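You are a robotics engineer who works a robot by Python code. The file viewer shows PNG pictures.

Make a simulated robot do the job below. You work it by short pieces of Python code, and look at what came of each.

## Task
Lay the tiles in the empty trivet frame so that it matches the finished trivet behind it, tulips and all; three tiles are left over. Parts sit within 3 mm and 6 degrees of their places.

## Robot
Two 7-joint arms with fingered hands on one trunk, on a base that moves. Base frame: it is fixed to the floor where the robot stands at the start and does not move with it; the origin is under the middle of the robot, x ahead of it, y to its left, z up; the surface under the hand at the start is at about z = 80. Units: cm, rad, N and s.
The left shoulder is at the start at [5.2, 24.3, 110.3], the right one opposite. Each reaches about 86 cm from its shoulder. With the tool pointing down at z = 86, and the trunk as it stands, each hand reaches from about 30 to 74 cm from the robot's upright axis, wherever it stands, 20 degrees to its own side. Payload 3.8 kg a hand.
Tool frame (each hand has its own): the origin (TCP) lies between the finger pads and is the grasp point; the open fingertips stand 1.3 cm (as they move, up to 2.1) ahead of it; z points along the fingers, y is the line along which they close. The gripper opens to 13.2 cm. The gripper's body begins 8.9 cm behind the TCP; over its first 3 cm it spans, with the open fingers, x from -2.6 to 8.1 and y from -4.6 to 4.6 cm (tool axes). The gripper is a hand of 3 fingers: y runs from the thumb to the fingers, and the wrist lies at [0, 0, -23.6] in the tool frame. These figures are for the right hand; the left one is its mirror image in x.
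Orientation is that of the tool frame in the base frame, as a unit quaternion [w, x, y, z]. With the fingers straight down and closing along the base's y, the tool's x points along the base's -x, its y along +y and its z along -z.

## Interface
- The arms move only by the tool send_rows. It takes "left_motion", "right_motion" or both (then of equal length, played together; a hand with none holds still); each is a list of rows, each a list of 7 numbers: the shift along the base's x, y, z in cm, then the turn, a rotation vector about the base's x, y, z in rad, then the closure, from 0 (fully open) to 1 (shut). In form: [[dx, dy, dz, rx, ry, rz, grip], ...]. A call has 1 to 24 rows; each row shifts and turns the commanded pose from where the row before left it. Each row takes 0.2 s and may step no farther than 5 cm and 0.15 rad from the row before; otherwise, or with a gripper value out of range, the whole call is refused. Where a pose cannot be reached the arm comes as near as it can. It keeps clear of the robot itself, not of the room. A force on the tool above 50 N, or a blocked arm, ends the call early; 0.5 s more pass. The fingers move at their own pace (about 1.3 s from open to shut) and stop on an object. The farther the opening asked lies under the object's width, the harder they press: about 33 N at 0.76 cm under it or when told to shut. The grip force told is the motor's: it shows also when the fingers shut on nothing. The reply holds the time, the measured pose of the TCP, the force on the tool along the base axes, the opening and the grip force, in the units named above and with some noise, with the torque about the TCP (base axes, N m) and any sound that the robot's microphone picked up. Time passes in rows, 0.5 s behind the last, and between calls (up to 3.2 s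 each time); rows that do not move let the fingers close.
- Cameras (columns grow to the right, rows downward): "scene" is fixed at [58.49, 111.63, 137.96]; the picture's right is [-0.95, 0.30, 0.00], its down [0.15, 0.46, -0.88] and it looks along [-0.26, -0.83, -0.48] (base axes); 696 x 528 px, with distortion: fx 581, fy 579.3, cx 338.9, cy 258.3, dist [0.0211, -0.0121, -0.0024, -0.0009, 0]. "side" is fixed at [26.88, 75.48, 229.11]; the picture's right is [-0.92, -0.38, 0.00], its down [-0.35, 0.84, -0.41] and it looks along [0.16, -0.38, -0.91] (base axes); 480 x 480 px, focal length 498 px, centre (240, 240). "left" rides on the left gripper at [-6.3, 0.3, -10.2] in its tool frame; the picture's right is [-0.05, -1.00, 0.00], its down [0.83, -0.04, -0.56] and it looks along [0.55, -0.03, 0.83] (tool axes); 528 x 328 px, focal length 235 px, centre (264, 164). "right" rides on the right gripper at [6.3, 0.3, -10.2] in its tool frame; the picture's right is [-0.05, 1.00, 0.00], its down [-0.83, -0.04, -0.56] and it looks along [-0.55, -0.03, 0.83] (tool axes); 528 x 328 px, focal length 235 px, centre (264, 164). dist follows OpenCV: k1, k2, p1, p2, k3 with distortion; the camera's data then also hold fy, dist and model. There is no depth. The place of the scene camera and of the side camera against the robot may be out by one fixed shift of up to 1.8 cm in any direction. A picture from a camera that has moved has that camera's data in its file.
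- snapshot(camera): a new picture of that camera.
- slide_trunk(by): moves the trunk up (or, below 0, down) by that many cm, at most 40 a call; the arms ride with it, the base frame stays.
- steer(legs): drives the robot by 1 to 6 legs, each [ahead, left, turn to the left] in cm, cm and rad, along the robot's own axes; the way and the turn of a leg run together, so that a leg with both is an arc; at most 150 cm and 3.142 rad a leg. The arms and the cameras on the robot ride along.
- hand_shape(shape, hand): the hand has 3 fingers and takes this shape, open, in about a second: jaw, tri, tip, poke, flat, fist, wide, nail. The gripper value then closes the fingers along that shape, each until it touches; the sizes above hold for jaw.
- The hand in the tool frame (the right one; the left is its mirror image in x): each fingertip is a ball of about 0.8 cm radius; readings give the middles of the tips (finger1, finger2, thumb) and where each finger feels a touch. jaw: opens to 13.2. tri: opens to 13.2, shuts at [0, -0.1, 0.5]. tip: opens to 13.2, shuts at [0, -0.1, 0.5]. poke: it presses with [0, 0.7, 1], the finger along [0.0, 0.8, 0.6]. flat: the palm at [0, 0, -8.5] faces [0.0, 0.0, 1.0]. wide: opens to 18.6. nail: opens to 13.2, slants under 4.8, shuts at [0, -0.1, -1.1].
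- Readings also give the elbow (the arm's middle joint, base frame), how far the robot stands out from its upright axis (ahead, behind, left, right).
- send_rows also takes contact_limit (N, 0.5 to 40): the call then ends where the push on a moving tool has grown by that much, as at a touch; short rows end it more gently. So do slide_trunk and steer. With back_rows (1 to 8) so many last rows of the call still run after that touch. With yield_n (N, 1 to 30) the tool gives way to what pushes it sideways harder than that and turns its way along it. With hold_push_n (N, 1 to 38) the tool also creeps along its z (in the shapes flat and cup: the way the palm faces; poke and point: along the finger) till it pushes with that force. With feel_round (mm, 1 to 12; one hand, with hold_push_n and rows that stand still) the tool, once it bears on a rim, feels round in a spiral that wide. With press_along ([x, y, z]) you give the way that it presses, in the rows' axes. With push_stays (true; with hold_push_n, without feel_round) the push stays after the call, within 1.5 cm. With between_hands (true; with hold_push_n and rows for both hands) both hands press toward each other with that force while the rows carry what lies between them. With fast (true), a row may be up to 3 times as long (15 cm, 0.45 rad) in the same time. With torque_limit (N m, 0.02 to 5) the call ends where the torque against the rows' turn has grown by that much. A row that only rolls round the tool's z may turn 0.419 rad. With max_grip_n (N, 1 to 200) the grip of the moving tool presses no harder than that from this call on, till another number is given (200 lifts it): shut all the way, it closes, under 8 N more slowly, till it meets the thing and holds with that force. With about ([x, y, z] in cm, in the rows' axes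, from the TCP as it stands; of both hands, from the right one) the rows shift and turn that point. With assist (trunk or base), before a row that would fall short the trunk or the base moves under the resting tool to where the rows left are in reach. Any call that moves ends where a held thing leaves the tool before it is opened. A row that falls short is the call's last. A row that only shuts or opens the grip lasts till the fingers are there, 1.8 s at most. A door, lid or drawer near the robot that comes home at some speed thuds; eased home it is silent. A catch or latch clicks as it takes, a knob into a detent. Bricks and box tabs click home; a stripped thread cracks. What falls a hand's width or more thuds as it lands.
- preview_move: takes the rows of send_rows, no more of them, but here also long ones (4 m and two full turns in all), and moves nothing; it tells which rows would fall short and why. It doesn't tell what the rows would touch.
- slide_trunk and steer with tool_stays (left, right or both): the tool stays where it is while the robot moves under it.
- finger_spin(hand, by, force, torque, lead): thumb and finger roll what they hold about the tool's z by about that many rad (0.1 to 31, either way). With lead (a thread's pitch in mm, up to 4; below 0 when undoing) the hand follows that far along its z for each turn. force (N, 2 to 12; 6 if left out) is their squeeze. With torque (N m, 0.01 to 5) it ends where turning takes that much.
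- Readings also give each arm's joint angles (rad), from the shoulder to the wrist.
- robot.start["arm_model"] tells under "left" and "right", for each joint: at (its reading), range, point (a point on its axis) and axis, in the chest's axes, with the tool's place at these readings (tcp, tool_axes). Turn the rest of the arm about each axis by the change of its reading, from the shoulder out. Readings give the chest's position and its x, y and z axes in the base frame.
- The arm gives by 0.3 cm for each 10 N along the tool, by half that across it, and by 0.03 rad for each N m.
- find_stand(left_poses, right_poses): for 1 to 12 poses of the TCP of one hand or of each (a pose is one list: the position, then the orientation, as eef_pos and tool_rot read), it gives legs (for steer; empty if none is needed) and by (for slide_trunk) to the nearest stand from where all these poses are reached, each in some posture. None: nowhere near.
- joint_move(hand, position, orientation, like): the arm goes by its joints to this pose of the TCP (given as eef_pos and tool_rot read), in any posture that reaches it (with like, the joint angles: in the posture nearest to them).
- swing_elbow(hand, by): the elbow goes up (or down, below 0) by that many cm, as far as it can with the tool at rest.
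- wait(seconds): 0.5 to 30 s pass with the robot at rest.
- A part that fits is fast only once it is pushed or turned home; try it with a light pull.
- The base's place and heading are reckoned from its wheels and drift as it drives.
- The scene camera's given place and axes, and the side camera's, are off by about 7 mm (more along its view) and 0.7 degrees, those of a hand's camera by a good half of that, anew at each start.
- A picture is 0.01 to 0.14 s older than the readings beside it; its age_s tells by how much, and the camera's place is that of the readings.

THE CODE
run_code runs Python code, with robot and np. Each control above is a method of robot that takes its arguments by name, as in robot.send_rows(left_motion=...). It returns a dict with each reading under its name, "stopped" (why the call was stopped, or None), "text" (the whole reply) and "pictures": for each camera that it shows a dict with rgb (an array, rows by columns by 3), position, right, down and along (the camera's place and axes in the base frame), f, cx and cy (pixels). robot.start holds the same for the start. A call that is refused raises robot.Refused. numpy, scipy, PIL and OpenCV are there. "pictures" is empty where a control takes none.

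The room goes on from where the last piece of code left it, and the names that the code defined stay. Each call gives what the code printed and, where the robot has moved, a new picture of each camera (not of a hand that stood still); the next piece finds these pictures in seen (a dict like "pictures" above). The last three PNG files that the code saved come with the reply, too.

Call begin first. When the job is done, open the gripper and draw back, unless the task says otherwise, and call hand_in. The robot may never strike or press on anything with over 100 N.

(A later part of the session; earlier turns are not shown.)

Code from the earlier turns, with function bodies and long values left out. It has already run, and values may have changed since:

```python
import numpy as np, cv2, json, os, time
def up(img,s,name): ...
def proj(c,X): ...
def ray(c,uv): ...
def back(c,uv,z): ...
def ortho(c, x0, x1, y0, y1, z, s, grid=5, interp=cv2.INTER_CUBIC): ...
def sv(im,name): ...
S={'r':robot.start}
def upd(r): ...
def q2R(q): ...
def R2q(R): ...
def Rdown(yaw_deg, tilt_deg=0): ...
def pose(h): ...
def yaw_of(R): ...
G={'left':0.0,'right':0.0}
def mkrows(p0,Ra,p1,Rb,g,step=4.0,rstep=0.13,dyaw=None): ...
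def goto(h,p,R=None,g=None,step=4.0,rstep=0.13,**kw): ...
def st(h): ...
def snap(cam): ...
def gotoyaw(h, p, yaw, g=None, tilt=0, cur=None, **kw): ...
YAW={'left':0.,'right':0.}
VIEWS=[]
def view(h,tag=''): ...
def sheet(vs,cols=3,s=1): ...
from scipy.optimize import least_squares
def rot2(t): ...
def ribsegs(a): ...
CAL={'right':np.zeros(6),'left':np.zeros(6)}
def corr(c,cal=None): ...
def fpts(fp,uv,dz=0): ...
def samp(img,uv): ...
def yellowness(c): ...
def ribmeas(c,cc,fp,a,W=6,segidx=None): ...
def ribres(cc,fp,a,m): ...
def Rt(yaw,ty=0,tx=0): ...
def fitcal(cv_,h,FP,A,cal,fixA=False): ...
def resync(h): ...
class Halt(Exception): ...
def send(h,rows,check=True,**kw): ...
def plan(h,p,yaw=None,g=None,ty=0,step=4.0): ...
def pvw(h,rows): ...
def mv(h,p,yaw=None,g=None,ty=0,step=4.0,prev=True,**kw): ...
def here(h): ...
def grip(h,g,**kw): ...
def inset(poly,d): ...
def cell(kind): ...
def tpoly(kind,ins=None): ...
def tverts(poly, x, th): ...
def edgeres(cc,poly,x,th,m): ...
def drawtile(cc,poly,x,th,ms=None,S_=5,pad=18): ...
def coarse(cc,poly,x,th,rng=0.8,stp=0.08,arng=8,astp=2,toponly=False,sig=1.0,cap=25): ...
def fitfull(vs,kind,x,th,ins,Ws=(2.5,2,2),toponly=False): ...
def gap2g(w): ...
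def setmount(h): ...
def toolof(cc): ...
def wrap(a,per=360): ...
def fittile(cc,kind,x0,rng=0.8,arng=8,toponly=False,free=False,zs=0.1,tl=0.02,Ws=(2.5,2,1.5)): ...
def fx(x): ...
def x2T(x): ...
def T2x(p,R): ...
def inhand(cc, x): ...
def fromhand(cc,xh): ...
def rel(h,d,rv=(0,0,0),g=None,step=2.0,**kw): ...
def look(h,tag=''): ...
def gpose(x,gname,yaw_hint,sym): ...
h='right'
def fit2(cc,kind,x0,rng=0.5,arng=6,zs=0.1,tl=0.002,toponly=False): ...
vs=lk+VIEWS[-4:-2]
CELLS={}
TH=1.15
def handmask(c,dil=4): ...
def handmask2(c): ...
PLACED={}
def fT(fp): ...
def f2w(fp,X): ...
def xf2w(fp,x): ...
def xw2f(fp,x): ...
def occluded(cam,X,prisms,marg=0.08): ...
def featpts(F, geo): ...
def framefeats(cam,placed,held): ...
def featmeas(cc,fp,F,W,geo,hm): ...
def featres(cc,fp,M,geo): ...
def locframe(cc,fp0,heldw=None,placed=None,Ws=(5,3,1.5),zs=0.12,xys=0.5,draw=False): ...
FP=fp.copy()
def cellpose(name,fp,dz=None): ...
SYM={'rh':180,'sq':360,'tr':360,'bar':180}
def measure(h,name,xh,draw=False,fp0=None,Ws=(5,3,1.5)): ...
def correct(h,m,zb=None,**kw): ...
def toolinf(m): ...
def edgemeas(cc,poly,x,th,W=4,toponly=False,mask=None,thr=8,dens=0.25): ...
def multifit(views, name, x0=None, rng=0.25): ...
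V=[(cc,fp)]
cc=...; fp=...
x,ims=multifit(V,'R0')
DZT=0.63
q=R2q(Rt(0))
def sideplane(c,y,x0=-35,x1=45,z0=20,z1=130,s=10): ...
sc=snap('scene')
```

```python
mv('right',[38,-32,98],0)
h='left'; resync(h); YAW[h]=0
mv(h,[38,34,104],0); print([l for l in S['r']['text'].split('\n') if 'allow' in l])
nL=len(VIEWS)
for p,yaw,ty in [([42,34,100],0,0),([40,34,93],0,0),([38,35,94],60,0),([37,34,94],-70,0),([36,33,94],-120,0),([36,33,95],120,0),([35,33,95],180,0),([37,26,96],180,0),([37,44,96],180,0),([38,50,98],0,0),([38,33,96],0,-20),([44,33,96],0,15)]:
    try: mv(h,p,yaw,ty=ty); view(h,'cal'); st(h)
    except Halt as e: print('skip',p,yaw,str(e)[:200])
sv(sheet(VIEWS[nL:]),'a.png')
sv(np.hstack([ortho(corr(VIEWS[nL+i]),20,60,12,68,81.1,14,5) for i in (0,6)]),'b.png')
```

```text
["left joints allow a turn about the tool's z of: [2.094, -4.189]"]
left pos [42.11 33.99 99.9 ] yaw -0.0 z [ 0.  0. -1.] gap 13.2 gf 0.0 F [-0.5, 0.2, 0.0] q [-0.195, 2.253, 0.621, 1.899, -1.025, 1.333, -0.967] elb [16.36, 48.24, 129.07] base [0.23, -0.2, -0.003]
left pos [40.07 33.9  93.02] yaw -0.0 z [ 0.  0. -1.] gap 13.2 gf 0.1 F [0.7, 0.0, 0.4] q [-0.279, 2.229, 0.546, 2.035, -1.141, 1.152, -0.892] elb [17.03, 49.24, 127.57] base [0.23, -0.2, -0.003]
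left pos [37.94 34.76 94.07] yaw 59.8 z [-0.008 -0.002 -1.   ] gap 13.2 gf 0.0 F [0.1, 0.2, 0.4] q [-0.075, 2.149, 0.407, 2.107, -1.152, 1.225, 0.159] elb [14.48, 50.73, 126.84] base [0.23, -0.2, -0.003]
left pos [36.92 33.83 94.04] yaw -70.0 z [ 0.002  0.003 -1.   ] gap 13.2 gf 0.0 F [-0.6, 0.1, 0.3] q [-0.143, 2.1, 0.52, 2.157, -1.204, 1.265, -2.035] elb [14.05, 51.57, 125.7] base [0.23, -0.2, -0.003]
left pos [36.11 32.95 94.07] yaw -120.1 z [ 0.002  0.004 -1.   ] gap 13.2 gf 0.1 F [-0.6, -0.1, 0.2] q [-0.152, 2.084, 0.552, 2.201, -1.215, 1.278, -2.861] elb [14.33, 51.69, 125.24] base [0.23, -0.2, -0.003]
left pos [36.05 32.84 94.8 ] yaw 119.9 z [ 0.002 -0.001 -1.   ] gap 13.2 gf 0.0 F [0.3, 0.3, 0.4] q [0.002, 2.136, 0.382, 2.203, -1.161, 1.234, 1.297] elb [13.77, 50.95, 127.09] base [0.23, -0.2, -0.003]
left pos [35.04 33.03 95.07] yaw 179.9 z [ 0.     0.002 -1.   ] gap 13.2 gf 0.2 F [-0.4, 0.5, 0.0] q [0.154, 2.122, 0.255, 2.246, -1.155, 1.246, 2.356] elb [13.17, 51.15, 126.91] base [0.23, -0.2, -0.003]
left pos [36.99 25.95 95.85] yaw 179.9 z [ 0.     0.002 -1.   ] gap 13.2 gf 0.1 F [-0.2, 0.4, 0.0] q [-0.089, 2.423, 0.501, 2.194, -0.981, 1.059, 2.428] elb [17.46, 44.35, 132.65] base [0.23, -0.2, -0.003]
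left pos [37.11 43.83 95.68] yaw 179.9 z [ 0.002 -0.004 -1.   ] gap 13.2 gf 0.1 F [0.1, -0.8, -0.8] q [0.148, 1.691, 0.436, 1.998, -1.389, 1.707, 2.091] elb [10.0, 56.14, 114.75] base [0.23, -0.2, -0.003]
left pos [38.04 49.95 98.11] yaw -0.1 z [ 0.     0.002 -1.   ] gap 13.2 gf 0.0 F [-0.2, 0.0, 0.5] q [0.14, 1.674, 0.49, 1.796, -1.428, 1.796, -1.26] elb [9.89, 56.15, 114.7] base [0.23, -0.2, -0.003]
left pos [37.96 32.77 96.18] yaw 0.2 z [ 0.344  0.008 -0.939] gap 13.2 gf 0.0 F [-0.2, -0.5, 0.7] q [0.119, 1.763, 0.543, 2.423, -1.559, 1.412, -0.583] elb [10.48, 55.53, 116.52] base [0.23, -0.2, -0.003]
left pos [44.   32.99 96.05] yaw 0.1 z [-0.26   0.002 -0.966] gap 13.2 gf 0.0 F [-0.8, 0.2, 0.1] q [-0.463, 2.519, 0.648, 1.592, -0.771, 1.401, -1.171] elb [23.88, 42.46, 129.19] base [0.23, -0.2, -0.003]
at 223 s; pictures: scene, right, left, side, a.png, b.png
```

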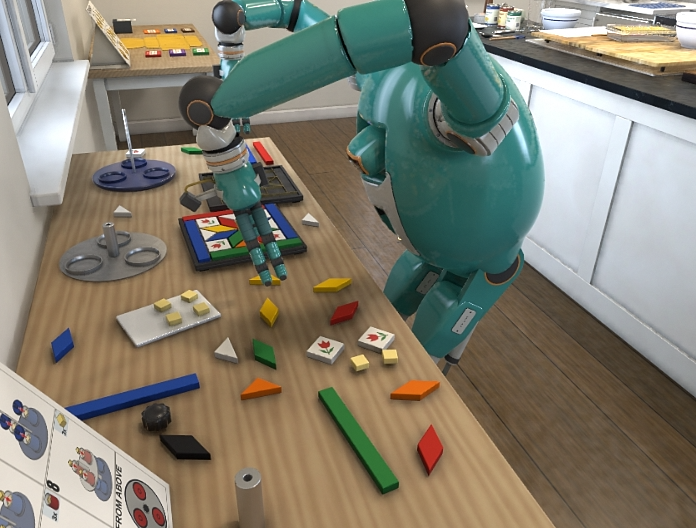

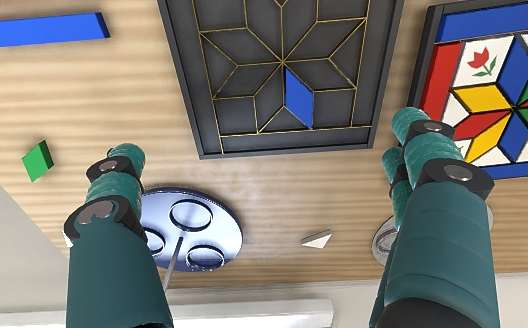

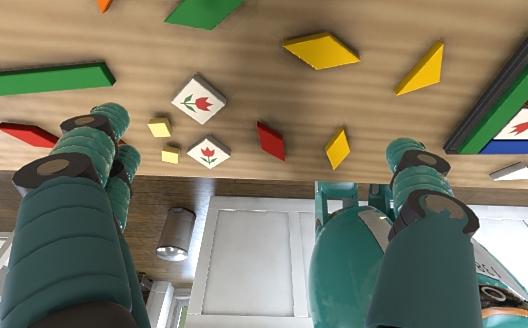

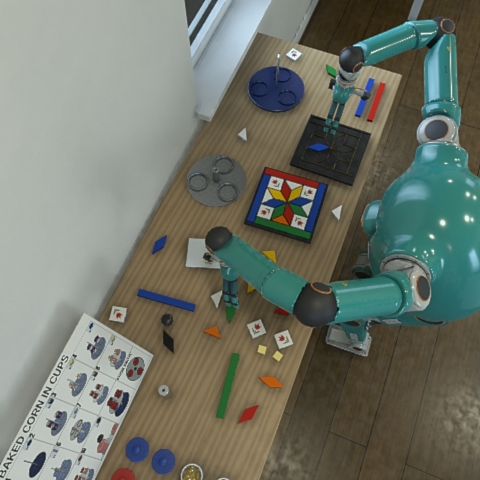

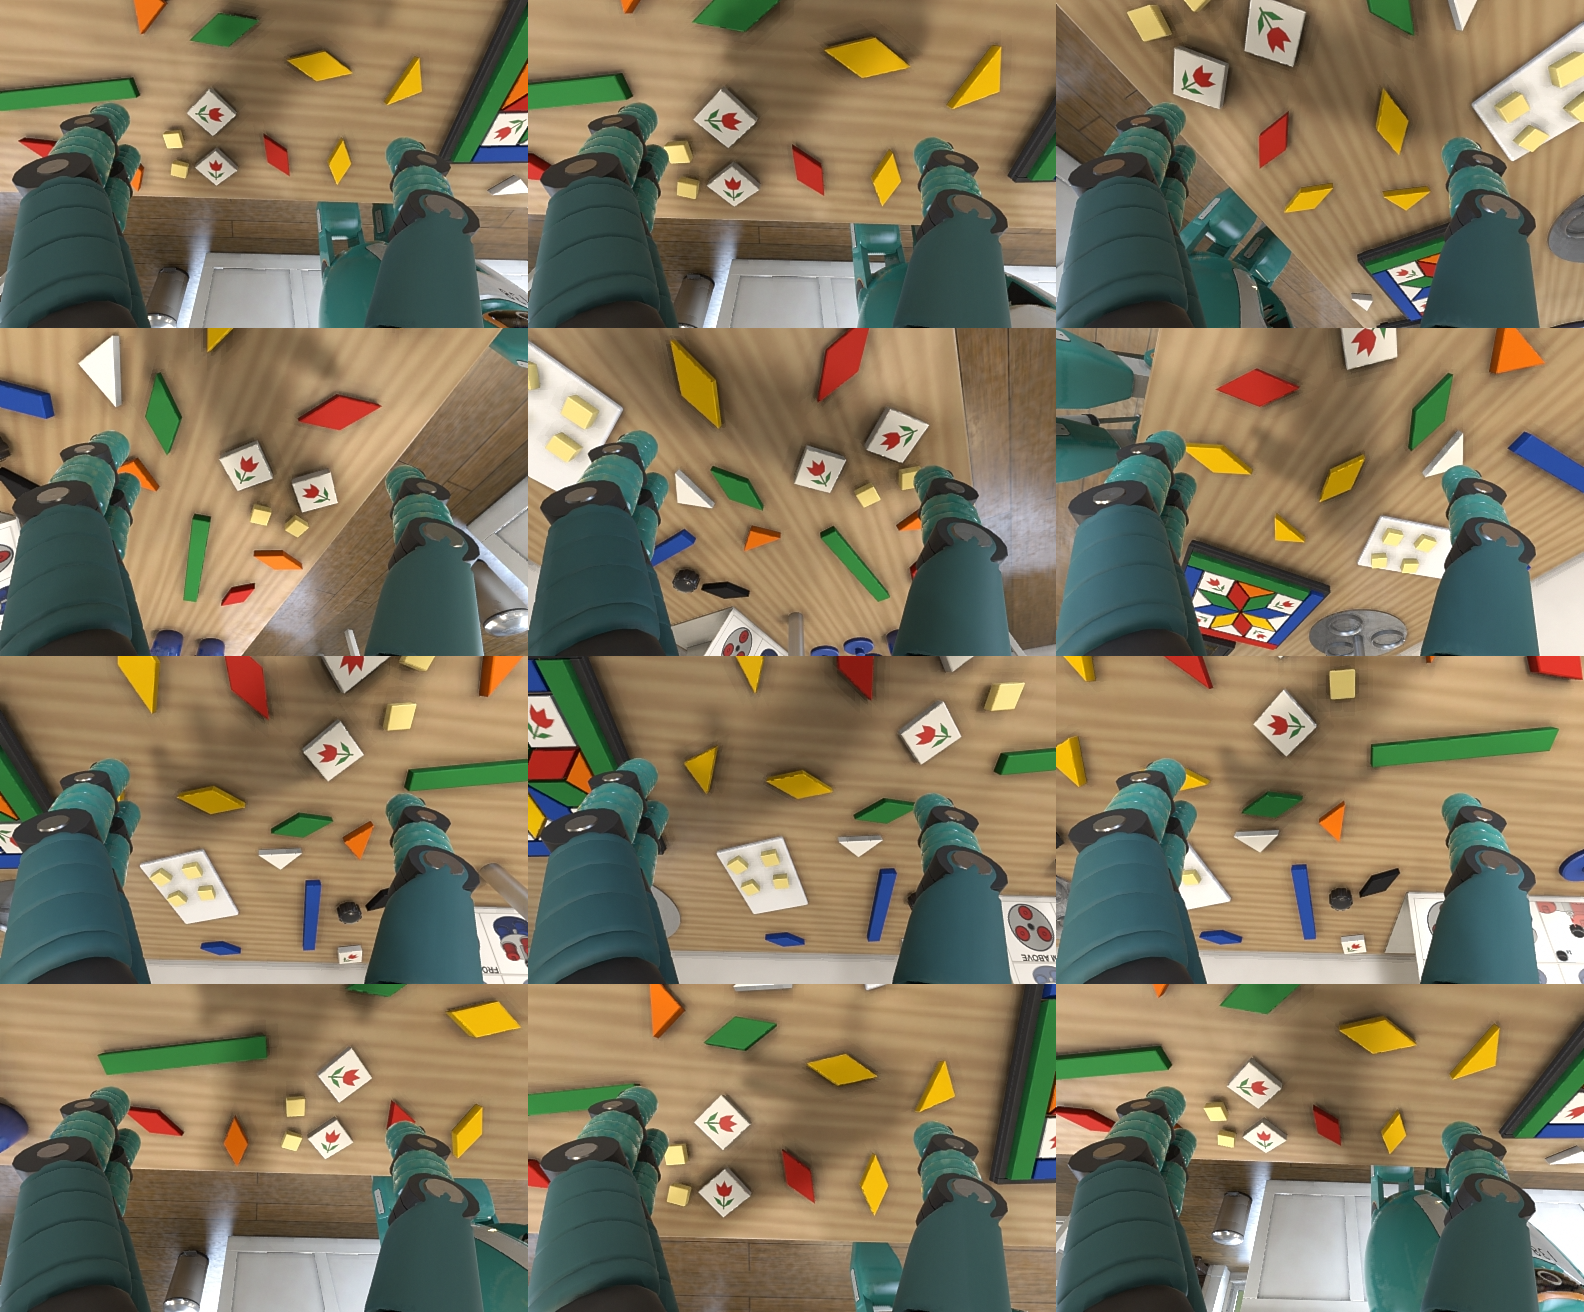

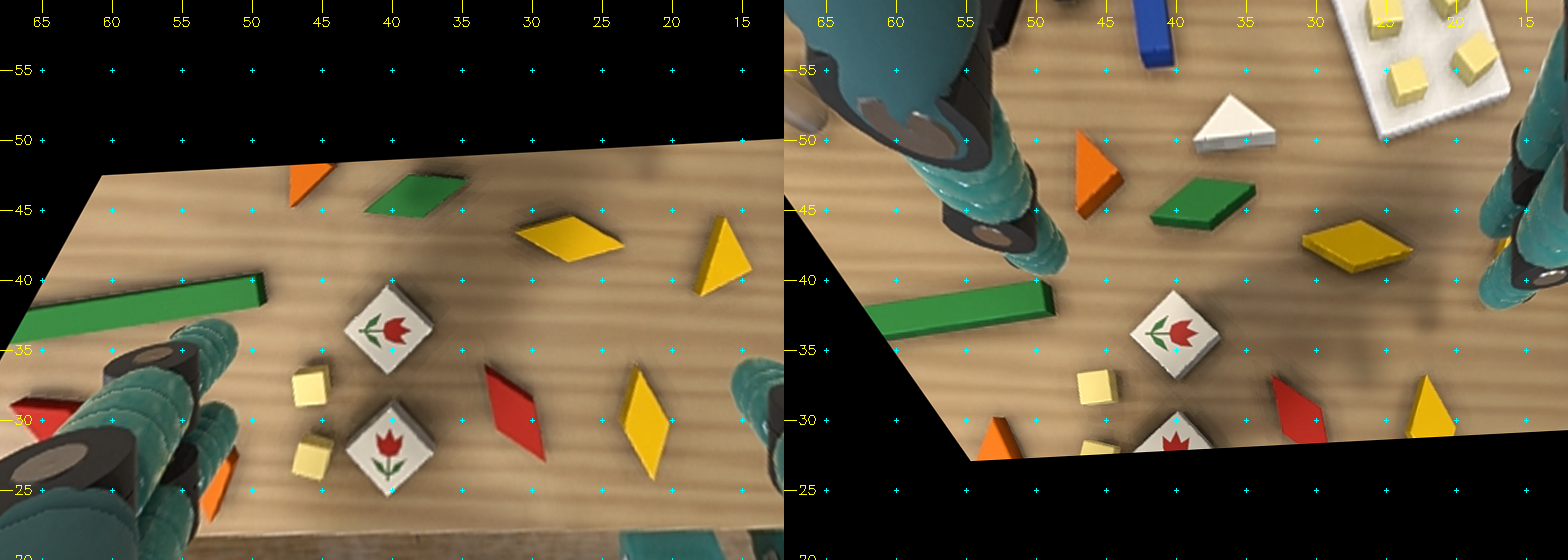

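```python
def edgemeas(cc,poly,x,th,W=4,toponly=False,mask=None,thr=8,dens=0.25):
    img=cc['rgb'].astype(float); top,bot=tverts(poly,x,th); n=len(poly); out=[]
    if '_hm' not in cc: cc['_hm']=handmask(cc,3)
    hm=cc['_hm']; ts=np.linspace(-W-1.5,W+1.5,int(8*(W+1.5)+1)); tg=ts[2:-2]; H_,W_=hm.shape; cen=proj(cc,top.mean(0))
    for i in range(n):
        j=(i+1)%n; e=top[j]-top[i]; vis=np.cross(e,top[i]-bot[i])@(cc['position']-top[i])>0
        L=np.linalg.norm(e); k=int(np.clip(L/dens/2,3,20))
        for t in np.linspace(0.12,0.88,k):
            dt=np.linspace(-1,1,5)*0.3/k
            ut=proj(cc,top[i]+np.outer(t+dt,e)); ub=proj(cc,bot[i]+np.outer(t+dt,e))
            if min(ut.min(),ub.min())<-1e3: continue
            d=ut[-1]-ut[0]; d/=np.linalg.norm(d); nv=np.array([-d[1],d[0]]); nv*=np.sign((ut[2]-cen)@nv)
            sep=abs((ub[2]-ut[2])@nv); l=1 if (vis and not toponly) else 0
            uv=ub if l else ut
            if uv[:,0].min()<W+2 or uv[:,0].max()>W_-2-W or uv[:,1].min()<W+2 or uv[:,1].max()>H_-2-W: continue
            if hm[int(uv[2,1]),int(uv[2,0])]: continue
            pts=uv[:,None,:]+ts[None,:,None]*nv
            pr=np.stack([samp(img[...,ch],pts).mean(0) for ch in range(3)],1)
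            gr=np.linalg.norm(pr[4:]-pr[:-4],axis=1)
            lo=-W if not(l and sep>3) else -min(W,sep/2)
            pk=[q for q in range(1,len(gr)-1) if lo<=tg[q]<=W and gr[q]>=gr[q-1] and gr[q]>gr[q+1] and gr[q]>thr]
            if not l:
                ds=np.linalg.norm(pr-pr[:3].mean(0),axis=1)
                pk=[q for q in pk if ds[min(q+6,len(ds)-1)]>ds[max(q-2,0)] and ds[max(q-2,0)]<max(45,0.55*ds[min(q+6,len(ds)-1)])]
            if not pk: continue
            m=max(pk,key=lambda q:gr[q]*np.exp(-0.5*(tg[q]/(1.2*W))**2))
            a,b=m,m
            while a>0 and gr[a-1]<=gr[a] and m-a<6: a-=1
            while b<len(gr)-1 and gr[b+1]<=gr[b] and b-m<6: b+=1
            w=np.clip(gr[a:b+1]-0.5*gr[m],0,None); o=(w*tg[a:b+1]).sum()/w.sum()
            if vis and toponly: o+=0.02*cc['f']/np.linalg.norm(top[i]-cc['position'])
            out.append((i,t,l,*(uv[2]+o*nv),*nv))
    return np.array(out).reshape(-1,7)
ZTOP=81.12
D=np.radians
TILES={'y1':['rh',[42.7,27.2,ZTOP,D(82)]],'y2':['rh',[29.6,22.0,ZTOP,D(8)]],'r1':['rh',[30.2,31.2,ZTOP,D(31)]],'g1':['rh',[45.9,38.2,ZTOP,D(-70)]],
 's1':['sq',[36.3,40.1,ZTOP,D(-135)]],'s2':['sq',[27.8,40.1,ZTOP,D(-45)]],'w1':['tr',[51.5,35.9,ZTOP,D(4)]],'o1':['tr',[47.9,45.8,ZTOP,D(-90)]],'yt':['tr',[41.3,16.1,ZTOP,D(-105)]]}
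lv=VIEWS[nL:]; names=list(TILES); X=np.array([TILES[k][1] for k in names]); cal=np.zeros(6); n=len(lv); dd=np.zeros((n,6))
def inview(cc,kind,x,marg=6):
    u=proj(cc,tverts(tpoly(kind),x,TH)[0]); hm=handmask2(cc)
    if u[:,0].min()<marg or u[:,0].max()>527-marg or u[:,1].min()<marg or u[:,1].max()>327-marg: return False
    return not hm[u[:,1].astype(int),u[:,0].astype(int)].any()
for it,W in enumerate((2.5,2,1.5)):
    obs=[]
    for i,c in enumerate(lv):
        cc=corr(c,cal+dd[i])
        for j,k in enumerate(names):
            kind=TILES[k][0]
            if not inview(cc,kind,X[j]): continue
            x=coarse(cc,tpoly(kind),X[j],TH,rng=0.7,stp=0.07,arng=6)[0] if it==0 else X[j]
            obs.append((i,j,edgemeas(cc,tpoly(kind),x,TH,W)))
    nt=len(names)
    def f(p):
        ccs=[corr(c,p[:6]+p[6+3*nt+6*i:12+3*nt+6*i]) for i,c in enumerate(lv)]; d=p[6+3*nt:].reshape(n,6)
        out=[edgeres(ccs[i],tpoly(TILES[names[j]][0]),np.array([p[6+3*j],p[7+3*j],ZTOP,p[8+3*j]]),TH,m)/0.4 for i,j,m in obs]
        return np.concatenate(out+[d[:,:3].ravel()/0.06,d[:,3:].ravel()/0.001,p[:3]/0.4,p[3:6]/0.007])
    s=least_squares(f,np.r_[cal,X[:,[0,1,3]].ravel(),dd.ravel()],loss='soft_l1',f_scale=1.0,max_nfev=12)
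    cal=s.x[:6]; X[:,[0,1,3]]=s.x[6:6+3*nt].reshape(-1,3); dd=s.x[6+3*nt:].reshape(n,6)
    print(np.round(cal,4),np.median(abs(s.fun))*0.4,len(obs),np.round(dd.std(0),4))
CAL['left']=cal.copy(); setmount('left')
for k,x in zip(names,X): TILES[k][1]=x; print(k,fx(x))
```

```text
[ 0.0569 -0.0072  0.2466 -0.0021  0.0014  0.0009] 0.3316532425247198 63 [0.009  0.0078 0.0121 0.0017 0.0026 0.0019]
[ 0.094   0.1571 -0.0148  0.0006  0.0003  0.0017] 0.13079625519735977 62 [0.0675 0.0369 0.0512 0.0007 0.0013 0.0004]
[ 0.1145  0.1718 -0.0279  0.0007  0.0002  0.0015] 0.12841174827151938 62 [0.089  0.0418 0.0519 0.0005 0.0005 0.0006]
left [ -6.17164271   0.22945921 -10.33008313] [0.07920929 0.11194081 0.06761453] 12
y1 [42.79 27.13 81.12 | 83.0 deg | tilt 0.0 0.0]
y2 [29.38 21.72 81.12 | 6.8 deg | tilt 0.0 0.0]
r1 [30.07 31.16 81.12 | 33.5 deg | tilt 0.0 0.0]
g1 [45.91 38.32 81.12 | -73.4 deg | tilt 0.0 0.0]
s1 [36.28 40.32 81.12 | -134.5 deg | tilt 0.0 0.0]
s2 [27.56 40.24 81.12 | -47.6 deg | tilt 0.0 0.0]
w1 [51.75 36.11 81.12 | 6.1 deg | tilt 0.0 0.0]
o1 [48.04 46.08 81.12 | -90.9 deg | tilt 0.0 0.0]
yt [41.13 15.77 81.12 | -107.8 deg | tilt 0.0 0.0]
at 223 s; pictures: none, as the robot has not moved
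```

```python
GR={'rh+':('rh',22.5,(0.35,0.10),3.03),'rh-':('rh',-22.5,(-0.35,0.10),3.03),'sq':('sq',0,(0,0.10),4.44),'bar':('bar',0,(0,0.10),2.05),'tr':('tr',90,(0,-0.10),2.0)}
GSYM={'rh':180,'sq':90,'bar':180,'tr':360}
HELD={}
def pick(h,x,gname,yaw_hint,ztop=-0.55,extra=1.6,force=5,zapp=85.5,lift=3.0,off=None):
    kind,al,off0,w=GR[gname]; x=np.array(x,float)[:4]; ims=[]; off=off0 if off is None else off
    def gp(x,hint):
        yaw=hint+wrap(np.degrees(x[3])-al-hint,GSYM[kind]); return x[:2]+rot2(np.radians(yaw))@np.array(off),yaw
    xy,yaw=gp(x,yaw_hint); g=gap2g(w+extra+(0.6 if kind=='tr' else 0))
    mv(h,[*xy,max(here(h)[2],zapp)],yaw,g=g); mv(h,[*xy,zapp],yaw)
    rng=1.2
    for it in range(6):
        cc=look(h); x,info,im=fit2(cc,kind,np.r_[x[:2],ZTOP,x[3]],rng=rng,arng=6 if it==0 else 2,zs=0.08); rng=0.4
        if info['n']<12 or info['rms']>0.9: sv(im,'fail.png'); raise Halt('poor tile fit %s'%info)
        xy,yaw=gp(x,yaw); p,R=toolof(cc)
        zrel=0.6*(x[2]-p[2])+0.4*(ZTOP-pose(h)[0][2]); d=np.r_[xy-p[:2],zrel-ztop]; rv=(Rt(yaw)*R.inv()).as_rotvec()
        if it>0 and np.linalg.norm(d[:2])<0.13 and abs(d[2])<0.075 and abs(rv[2])<0.02: break
        if it==5: break
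        if it==0: rv[:2]*=0.5; rel(h,[d[0],d[1],d[2]/2],rv,step=1.0); rel(h,[0,0,d[2]/2],step=0.7)
        else: rel(h,d*(1 if it==1 else 0.7),(0,0,rv[2]),step=0.7)
    xh=inhand(cc,x); xh[0]+=(zrel-xh[2])*(-0.58 if h=='right' else 0.58); xh[2]=zrel; ims.append(im); print('before',fx(xh),info,'it',it)
    grip(h,1.0,max_grip_n=force); r=send(h,[[0,0,0,0,0,0,1.0]]*3)
    if abs(r[h+'_finger_gap']-w)>0.7: raise Halt('gap %s'%r[h+'_finger_gap'])
    rel(h,[0,0,lift],step=0.8)
    cc=look(h); x,info,im=fit2(cc,kind,fromhand(cc,xh),rng=0.4,arng=4,zs=0.05,tl=0.015); xh=inhand(cc,x); ims.append(im)
    print('held',fx(xh),info,'gap',S['r'][h+'_finger_gap'],S['r'][h+'_grasp_force'],S['r'][h+'_fingertips'])
    HELD[h]=dict(kind=kind,xh=xh,w=w)
    return ims
def release(h,extra=0.7):
    w=max(HELD[h]['w'],S['r'][h+'_finger_gap']+0.2); return grip(h,gap2g(w+extra))
def putdown(h,xy,ang,yaw_hint,sym=None,ztrav=88):
    H=HELD[h]; xh=H['xh']; yaw=yaw_hint+wrap(ang-np.degrees(xh[3])-yaw_hint,sym or SYM[H['kind']]); p=np.array(xy)-rot2(np.radians(yaw))@xh[:2]
    mv(h,np.r_[here(h)[:2],max(ztrav,here(h)[2])]); mv(h,[*p,here(h)[2]],yaw); zz=ZTOP-xh[2]
    mv(h,[*p,zz+1.0],yaw,step=2); send(h,[[0,0,-0.15,0,0,0,G[h]]]*7,check=False,contact_limit=2.5)
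    release(h,1.2); rel(h,[0,0,4],step=1.5)
    cc=look(h); x,info,im=fit2(cc,H['kind'],np.r_[xy,ZTOP,np.radians(yaw)+xh[3]],rng=0.6,zs=0.08); print('put',fx(x),info); HELD.pop(h)
    return np.r_[x[:2],ZTOP,x[3]],im
mv('left',[36,50,100],90)
h='right'; mv(h,[40,-5,95],0); st(h)
for p,yaw in [((29.4,21.7,82),0),((29.4,21.7,82),-60),((42.8,27.1,82),0),((30,31.2,82),0),((31,14,82),0),((31,14,82),90),((31,14,82),-90),((35,20,82),0)]:
    print(p,yaw,pvw(h,plan(h,p,yaw)[0]).split('\nright fingertips')[0][:300])
```

```text
right pos [39.95 -4.93 94.89] yaw 0.1 z [ 0.    -0.004 -1.   ] gap 13.22 gf 0.0 F [0.0, -0.5, 0.1] q [1.843, 0.836, -1.082, 2.026, 1.684, -1.724, 0.033] elb [38.12, -34.31, 113.53] base [0.23, -0.2, -0.003]
(29.4, 21.7, 82) 0 every row is in reach
(29.4, 21.7, 82) -60 every row is in reach
(42.8, 27.1, 82) 0 every row is in reach
(30, 31.2, 82) 0 every row is in reach
(31, 14, 82) 0 every row is in reach
(31, 14, 82) 90 every row is in reach
(31, 14, 82) -90 every row is in reach
(35, 20, 82) 0 every row is in reach
at 227 s; pictures: scene, right, left, side
```

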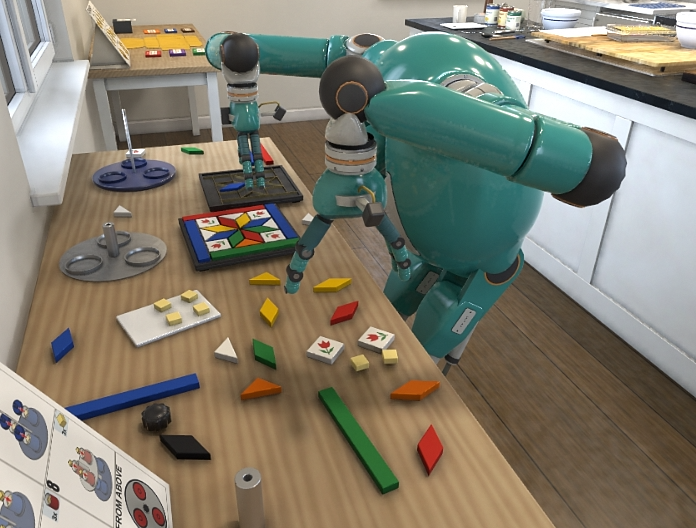

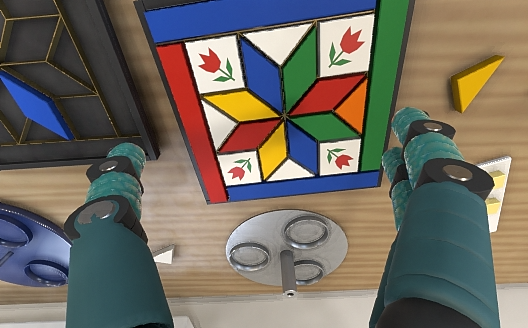

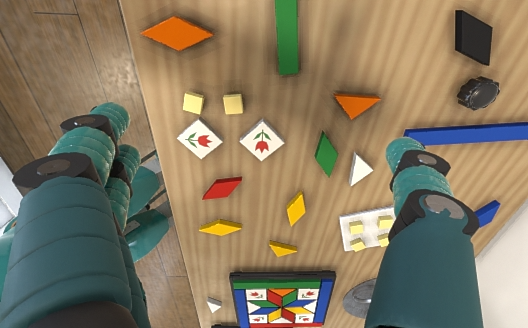

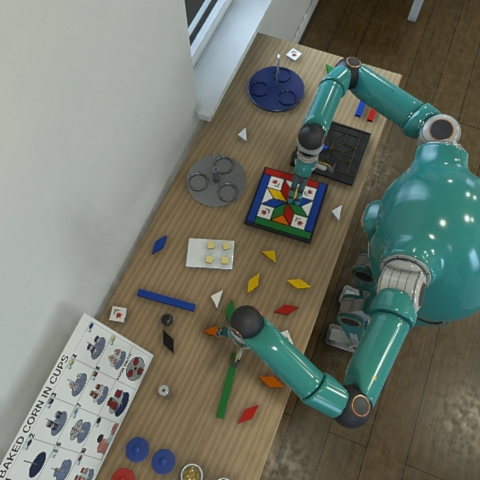

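```python
mv('left',[32,62,103],90)
def margin(name,e):
    poly=tpoly(CELLS[name][0]); t=CELLS[name][3]; n=len(poly); P=poly@rot2(t).T; Q=poly@rot2(t+np.radians(e[3])).T+e[:2]; out=[]
    for i in range(n):
        ed=P[(i+1)%n]-P[i]; nn=np.array([ed[1],-ed[0]])/np.linalg.norm(ed); out.append(((Q-P[i])@nn).max())
    return max(out)
def measure(h,name,fp0=None,Ws=(4,2.5,1.5),draw=False,quiet=False):
    kind=CELLS[name][0]; cc=look(h); xh=HELD[h]['xh']
    x,info,im=fittile(cc,kind,fromhand(cc,xh),0,0,False,True,0.012,0.004,Ws=(3,2,1.5))
    out=locframe(cc,FP if fp0 is None else fp0,[(kind,x)],draw=draw,Ws=Ws); fp=out[0]
    xf=xw2f(fp,x); tf=xw2f(fp,cellpose(name,fp))
    xb=xf.copy(); xb[:3]=xf[:3]-x2T(xf)[1].apply([0,0,TH*0.7]); zb=xf[2]-TH
    e=np.r_[xb[:2]-tf[:2],zb,wrap(np.degrees(xf[3]-tf[3]),SYM[kind])]; mg=margin(name,e)
    if not quiet: print(name,'err %.3f %.3f zb %.2f ang %.2f'%tuple(e),'mg %.3f |'%mg,fx(inhand(cc,x)),info['n'],info['rms'],'|',np.round(fp[:3],2),out[1]['n'],out[1]['mad'],max(out[1]['sd']))
    return dict(cc=cc,x=x,fp=fp,e=e,mg=mg,xh=inhand(cc,x),im=im,im2=out[2] if draw else None,info=info,finfo=out[1])
def zbmin(h,name,gapclear=0.06):
    # lowest underside height (over the divider tops) at which the fingertips stay clear of laid tiles and rim
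    xh=HELD[h]['xh']; tf=xw2f(FP,cellpose(name,FP)); return None
def fingerfloor(h,name,yaw):
    xh=HELD[h]['xh']; tf=xw2f(FP,cellpose(name,FP)); yw=np.radians(yaw)-FP[3]; p=tf[:2]-rot2(yw)@xh[:2]; need=-1
    for t in S['r'][h+'_fingertips']:
        zc=0.53 if t[1]>0 else 0.41
        for o in (0,0.45):
            c=p+rot2(yw)@[-t[0],t[1]+np.sign(t[1])*o]
            for k,x in PLACED.items():
                top,_=tverts(tpoly(CELLS[k][0]),x,TH); d=max(0,-cv2.pointPolygonTest((top[:,:2]*100).astype(np.float32),tuple(map(float,c*100)),True)/100-0.05)
                if d<0.8: need=max(need,DZT+np.sqrt(0.64-d*d)+zc+xh[2]-TH)
    return need
def carry(h,name,yaw_hint,ztrav=89):
    xh=HELD[h]['xh']; tg=cellpose(name,FP); yaw=yaw_hint+wrap(np.degrees(tg[3]-xh[3])-yaw_hint,SYM[HELD[h]['kind']]); xy=tg[:2]-rot2(np.radians(yaw))@xh[:2]
    mv(h,np.r_[here(h)[:2],max(ztrav,here(h)[2])]); mv(h,[*xy,ztrav],yaw); mv(h,[*xy,FP[2]+1.3+TH-xh[2]],yaw,step=2); return yaw
def align(h,name,zb=None,tol=0.05,nmax=14):
    zf=fingerfloor(h,name,YAW[h]); zb=max(0.15,zf+0.07) if zb is None else zb; print('release height',round(zb,2),'finger floor',round(zf,2))
    U=np.zeros(4); B=[]; m=measure(h,name,Ws=(7,4,2,1.5))
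    for it in range(nmax):
        if m['finfo']['mad']>0.5 or sum(m['finfo']['n'])<25 or m['info']['n']<10 or m['info']['rms']>0.9 or np.linalg.norm(m['e'][:2])>1.0: sv(m['im'],'fail.png'); raise Halt('doubtful measurement')
        e=m['e'].copy(); e[2]-=zb
        if it>0 and m['mg']<tol+0.002*it and -0.10<e[2]<0.10: return m
        B.append(e-U); b=np.mean(B[-4:] if len(B)<3 else B[1:][-4:],0); du=-b-U; U=U+du
        a=np.radians(du[3]); p,R=toolof(m['cc']); arm=p[:2]-m['x'][:2]; d=np.r_[rot2(FP[3])@du[:2]+rot2(a)@arm-arm,du[2]]; g=G[h]
        if it==0: rows=[[d[0],d[1],0,0,0,a,g],[0,0,d[2]/2,0,0,0,g],[0,0,d[2]/2,0,0,0,g]]
        else: rows=[[d[0],d[1],0.25,0,0,a,g],[0,0,0,0,0,0,g],[0,0,d[2]-0.25,0,0,0,g]]
        YAW[h]+=du[3]; send(h,[list(map(float,w)) for w in rows]); m=measure(h,name)
    raise Halt('not aligned')
def verify(h,name,dy=(90,-90),z=88.5,first=True):
    V=[]; y0=YAW[h]; tg=cellpose(name,FP); kind=CELLS[name][0]
    others={k:v for k,v in PLACED.items() if k!=name}
    def add():
        cc=look(h); fp,info=locframe(cc,FP,[(kind,tg)],placed=others); V.append((cc,fp))
    if first: add()
    grip(h,0.0); 
    for d in dy:
        yaw=y0+d
        if yaw>120: yaw-=360
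        if yaw<-185: yaw+=360
        yaw=min(yaw,120)
        c=FP[:2]+0.75*(tg[:2]-FP[:2]); c[0]=max(c[0],31)
        mv(h,[*c,z],yaw); add()
    x,ims=multifit(V,name); return x,ims
h='right'; mv(h,[33,15,92],0)
ims=pick(h,TILES['y2'][1],'rh+',0); st(h); sv(np.hstack(ims),'a.png')
```

```text
before [-0.39 -0.01 -0.50 | 22.4 deg | tilt -0.2 -0.1] {'n': 32, 'rms': 0.27, 'sc': 0.82, 'edges': [0, 1, 2, 3]} it 2
held [-0.32 0.07 -0.65 | 22.9 deg | tilt -0.5 -0.7] {'n': 30, 'rms': 0.4, 'sc': 0.61, 'edges': [0, 1, 2, 3]} gap 2.7 5.2 [[1.23, 2.24, 0.44], [-1.19, 2.27, 0.55], [0.08, -2.1, 0.39]]
right pos [30.05 21.98 84.76] yaw -15.6 z [-0.002  0.002 -1.   ] gap 2.7 gf 5.2 F [0.3, 0.1, -0.3] q [1.983, -0.019, -1.323, 1.435, 1.489, -1.541, 0.565] elb [35.7, -7.58, 109.33] base [0.23, -0.2, -0.003]
at 240 s; pictures: scene, right, left, side, a.png
```

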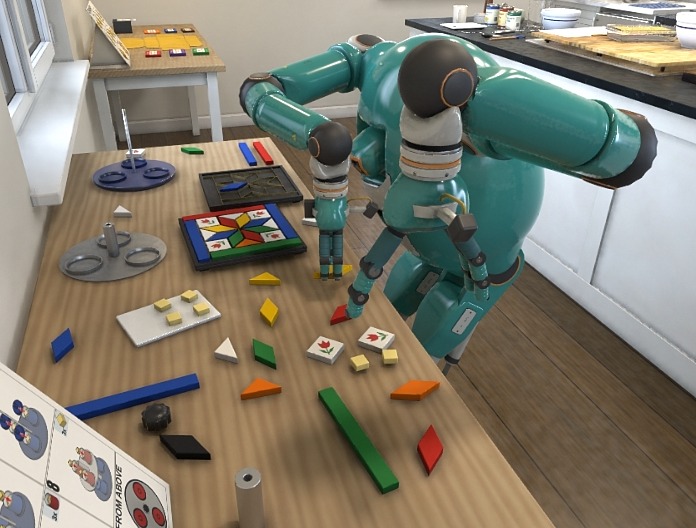

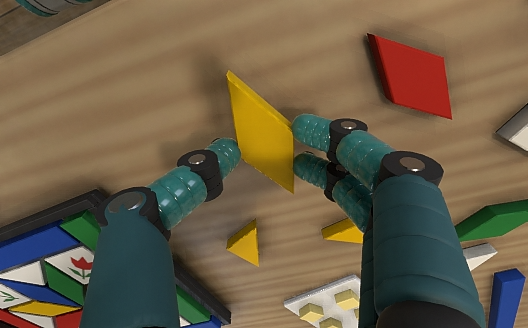

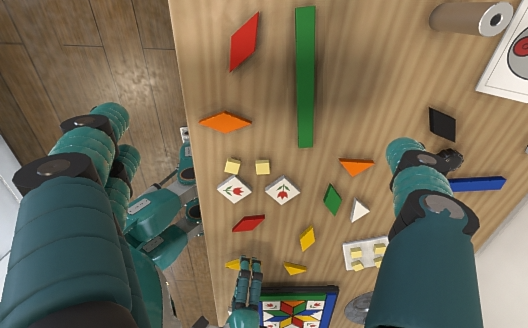

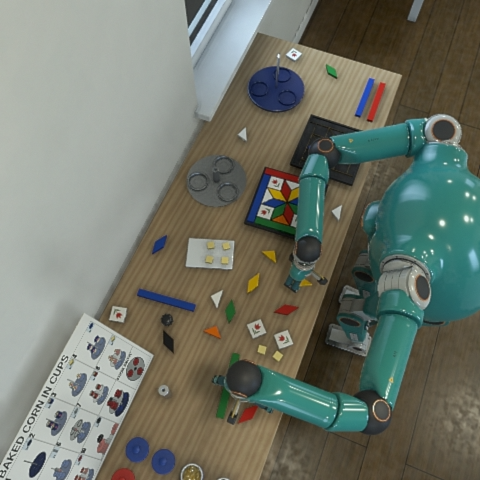

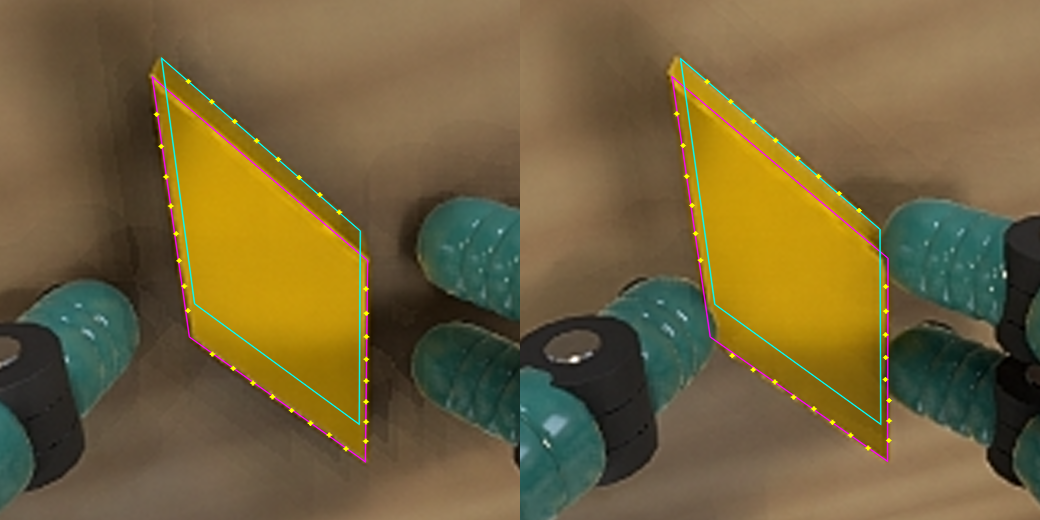

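```python
def edgemeas(cc,poly,x,th,W=4,toponly=False,mask=None,thr=4,dens=0.25):
    img=cc['rgb'].astype(float); top,bot=tverts(poly,x,th); n=len(poly); out=[]
    if '_hm' not in cc: cc['_hm']=handmask(cc,3)
    hm=cc['_hm']; ts=np.linspace(-W-1.5,W+1.5,int(8*(W+1.5)+1)); tg=ts[2:-2]; H_,W_=hm.shape; cen=proj(cc,top.mean(0))
    lam=1.0 if toponly else 0.22
    for i in range(n):
        j=(i+1)%n; e=top[j]-top[i]; vis=np.cross(e,top[i]-bot[i])@(cc['position']-top[i])>0
        L=np.linalg.norm(e); k=int(np.clip(L/dens/2,3,20)); inw=np.cross([0,0,1],e/L)
        if L<3: k=6
        for t in np.linspace(0.12,0.88,k):
            dt=np.linspace(-1,1,5)*0.3/k
            ut=proj(cc,top[i]+np.outer(t+dt,e)); ub=proj(cc,bot[i]+np.outer(t+dt,e))
            if min(ut.min(),ub.min())<-1e3: continue
            d=ut[-1]-ut[0]; d/=np.linalg.norm(d); nv=np.array([-d[1],d[0]]); nv*=np.sign((ut[2]-cen)@nv)
            sep=abs((ub[2]-ut[2])@nv); l=1 if (vis and not toponly) else 0
            uv=ub if l else ut
            if uv[:,0].min()<W+2 or uv[:,0].max()>W_-2-W or uv[:,1].min()<W+2 or uv[:,1].max()>H_-2-W: continue
            if hm[int(uv[2,1]),int(uv[2,0])]: continue
            pts=uv[:,None,:]+ts[None,:,None]*nv
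            pr=np.stack([samp(img[...,ch],pts).mean(0) for ch in range(3)],1)
            ref=pr[:3].mean(0); u=ref/(np.linalg.norm(ref)+1e-6); par=pr@u; pf=pr-(1-lam)*np.outer(par,u)
            gr=np.linalg.norm(pf[4:]-pf[:-4],axis=1)
            lo=-W if not(l and sep>3) else -min(W,sep/2)
            pk=[q for q in range(1,len(gr)-1) if lo<=tg[q]<=W and gr[q]>=gr[q-1] and gr[q]>gr[q+1] and gr[q]>thr]
            ds=np.linalg.norm(pf-pf[:3].mean(0),axis=1)
            pk=[q for q in pk if ds[min(q+6,len(ds)-1)]>ds[max(q-2,0)] and ds[max(q-2,0)]<max(45*lam+12,0.55*ds[min(q+6,len(ds)-1)])]
            if not pk: continue
            m=max(pk,key=lambda q:gr[q]*np.exp(-0.5*(tg[q]/(1.2*W))**2))
            a,b=m,m
            while a>0 and gr[a-1]<=gr[a]*1.05 and m-a<7: a-=1
            while b<len(gr)-1 and gr[b+1]<=gr[b]*1.05 and b-m<7: b+=1
            w=np.clip(gr[a:b+1]-0.4*gr[m],0,None); o=(w*tg[a:b+1]).sum()/w.sum()
            if vis and toponly: o+=0.02*cc['f']/np.linalg.norm(top[i]-cc['position'])
            out.append((i,t,l,*(uv[2]+o*nv),*nv))
    return np.array(out).reshape(-1,7)
x1,th1,in1,i1=fitfull(vs,'rh',[57.85,-29.85,81.1,np.radians(70)],1.1,0.18)
x1,th1,in1,i1=fitfull(lv[:9],'rh',TILES['y1'][1],1.1,0.18)
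x1,th1,in1,i1=fitfull([lv[i] for i in (0,1,3,4,6,7,8,9,10)],'sq',TILES['s1'][1],1.1,0.18)
ims=[]
for v in VIEWS[-2:]:
    cc=corr(v); x,info,im=fit2(cc,'rh',fromhand(cc,np.array([-0.39,0.03,-0.52,D(22.5),0,0])),rng=0.2,zs=0.06,tl=0.01); print(fx(inhand(cc,x)),info); ims.append(im)
HELD[h]['xh']=inhand(cc,x)
carry(h,'R5',45); m=align(h,'R5'); st(h); sv(np.hstack(ims+[m['im']]),'a.png')
```

```text
rh [ 57.863 -29.848  80.966] 69.89 th 1.070 ins 0.161 rms 0.1 [[0.09, -0.1, 0.01], [0.01, 0.02, 0.07], [-0.03, 0.03, -0.04], [0.01, 0.02, 0.02], [-0.04, 0.08, 0.02], [-0.03, -0.09, -0.11]]
rh [42.754 27.165 81.057] 83.38 th 0.918 ins 0.286 rms 0.39 [[-0.0, -0.17, -0.06], [-0.04, 0.01, 0.08], [0.01, -0.02, -0.01], [0.15, -0.13, 0.0], [-0.01, -0.01, 0.08], [0.12, -0.06, -0.03], [-0.04, 0.08, 0.03], [0.01, 0.18, -0.02], [-0.16, 0.24, -0.08]]
sq [36.236 40.332 81.297] -134.45 th 1.044 ins 0.203 rms 0.44 [[-0.06, -0.07, -0.13], [0.16, -0.05, 0.2], [0.09, 0.09, -0.32], [-0.04, 0.01, -0.08], [-0.08, -0.16, 0.2], [-0.08, 0.18, -0.02], [-0.1, -0.01, 0.14], [0.21, -0.06, 0.12], [0.06, 0.16, -0.1]]
[-0.26 -0.01 -0.77 | 23.2 deg | tilt 0.3 -0.0] {'n': 32, 'rms': 0.25, 'sc': 0.82, 'edges': [0, 1, 2, 3]}
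[-0.29 0.07 -0.57 | 23.6 deg | tilt -0.2 0.6] {'n': 29, 'rms': 0.36, 'sc': 0.62, 'edges': [0, 1, 2, 3]}
release height 0.15 finger floor -1
R5 err 0.185 0.095 zb 1.08 ang -0.40 mg 0.210 | [-0.12 0.13 -0.77 | 23.2 deg | tilt -0.2 0.8] 25 0.32 | [ 36.65 -29.8   81.92] [76, 51, 11] 0.15 0.006
R5 err -0.045 0.090 zb 0.28 ang 0.45 mg 0.124 | [-0.15 0.11 -0.72 | 23.5 deg | tilt -0.3 0.9] 24 0.38 | [ 36.51 -29.77  81.98] [77, 46, 12] 0.16 0.005
R5 err -0.016 -0.000 zb 0.04 ang 0.20 mg 0.024 | [-0.14 0.05 -0.81 | 23.3 deg | tilt -0.2 0.7] 26 0.39 | [ 36.48 -29.82  81.97] [74, 46, 11] 0.17 0.006
R5 err 0.005 -0.109 zb 0.20 ang 0.01 mg 0.081 | [-0.15 0.08 -0.73 | 23.6 deg | tilt -0.2 0.7] 25 0.56 | [ 36.48 -29.7   81.99] [73, 47, 12] 0.16 0.006
R5 err -0.085 -0.067 zb 0.28 ang 0.01 mg 0.085 | [-0.14 0.08 -0.74 | 23.6 deg | tilt -0.2 0.7] 25 0.44 | [ 36.53 -29.69  81.91] [74, 47, 12] 0.16 0.005
R5 err -0.042 0.012 zb 0.12 ang -0.16 mg 0.053 | [-0.12 0.08 -0.76 | 23.4 deg | tilt -0.2 0.8] 25 0.37 | [ 36.5  -29.67  82.01] [71, 45, 12] 0.17 0.006
right pos [ 34.99 -33.82  84.01] yaw 44.7 z [ 0.006  0.002 -1.   ] gap 2.76 gf 5.4 F [0.4, -0.6, -0.4] q [1.309, 1.796, -1.148, 2.342, 1.559, -1.22, -1.429] elb [15.61, -54.54, 117.76] base [0.23, -0.2, -0.003]
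at 253 s; pictures: scene, right, side, a.png
```

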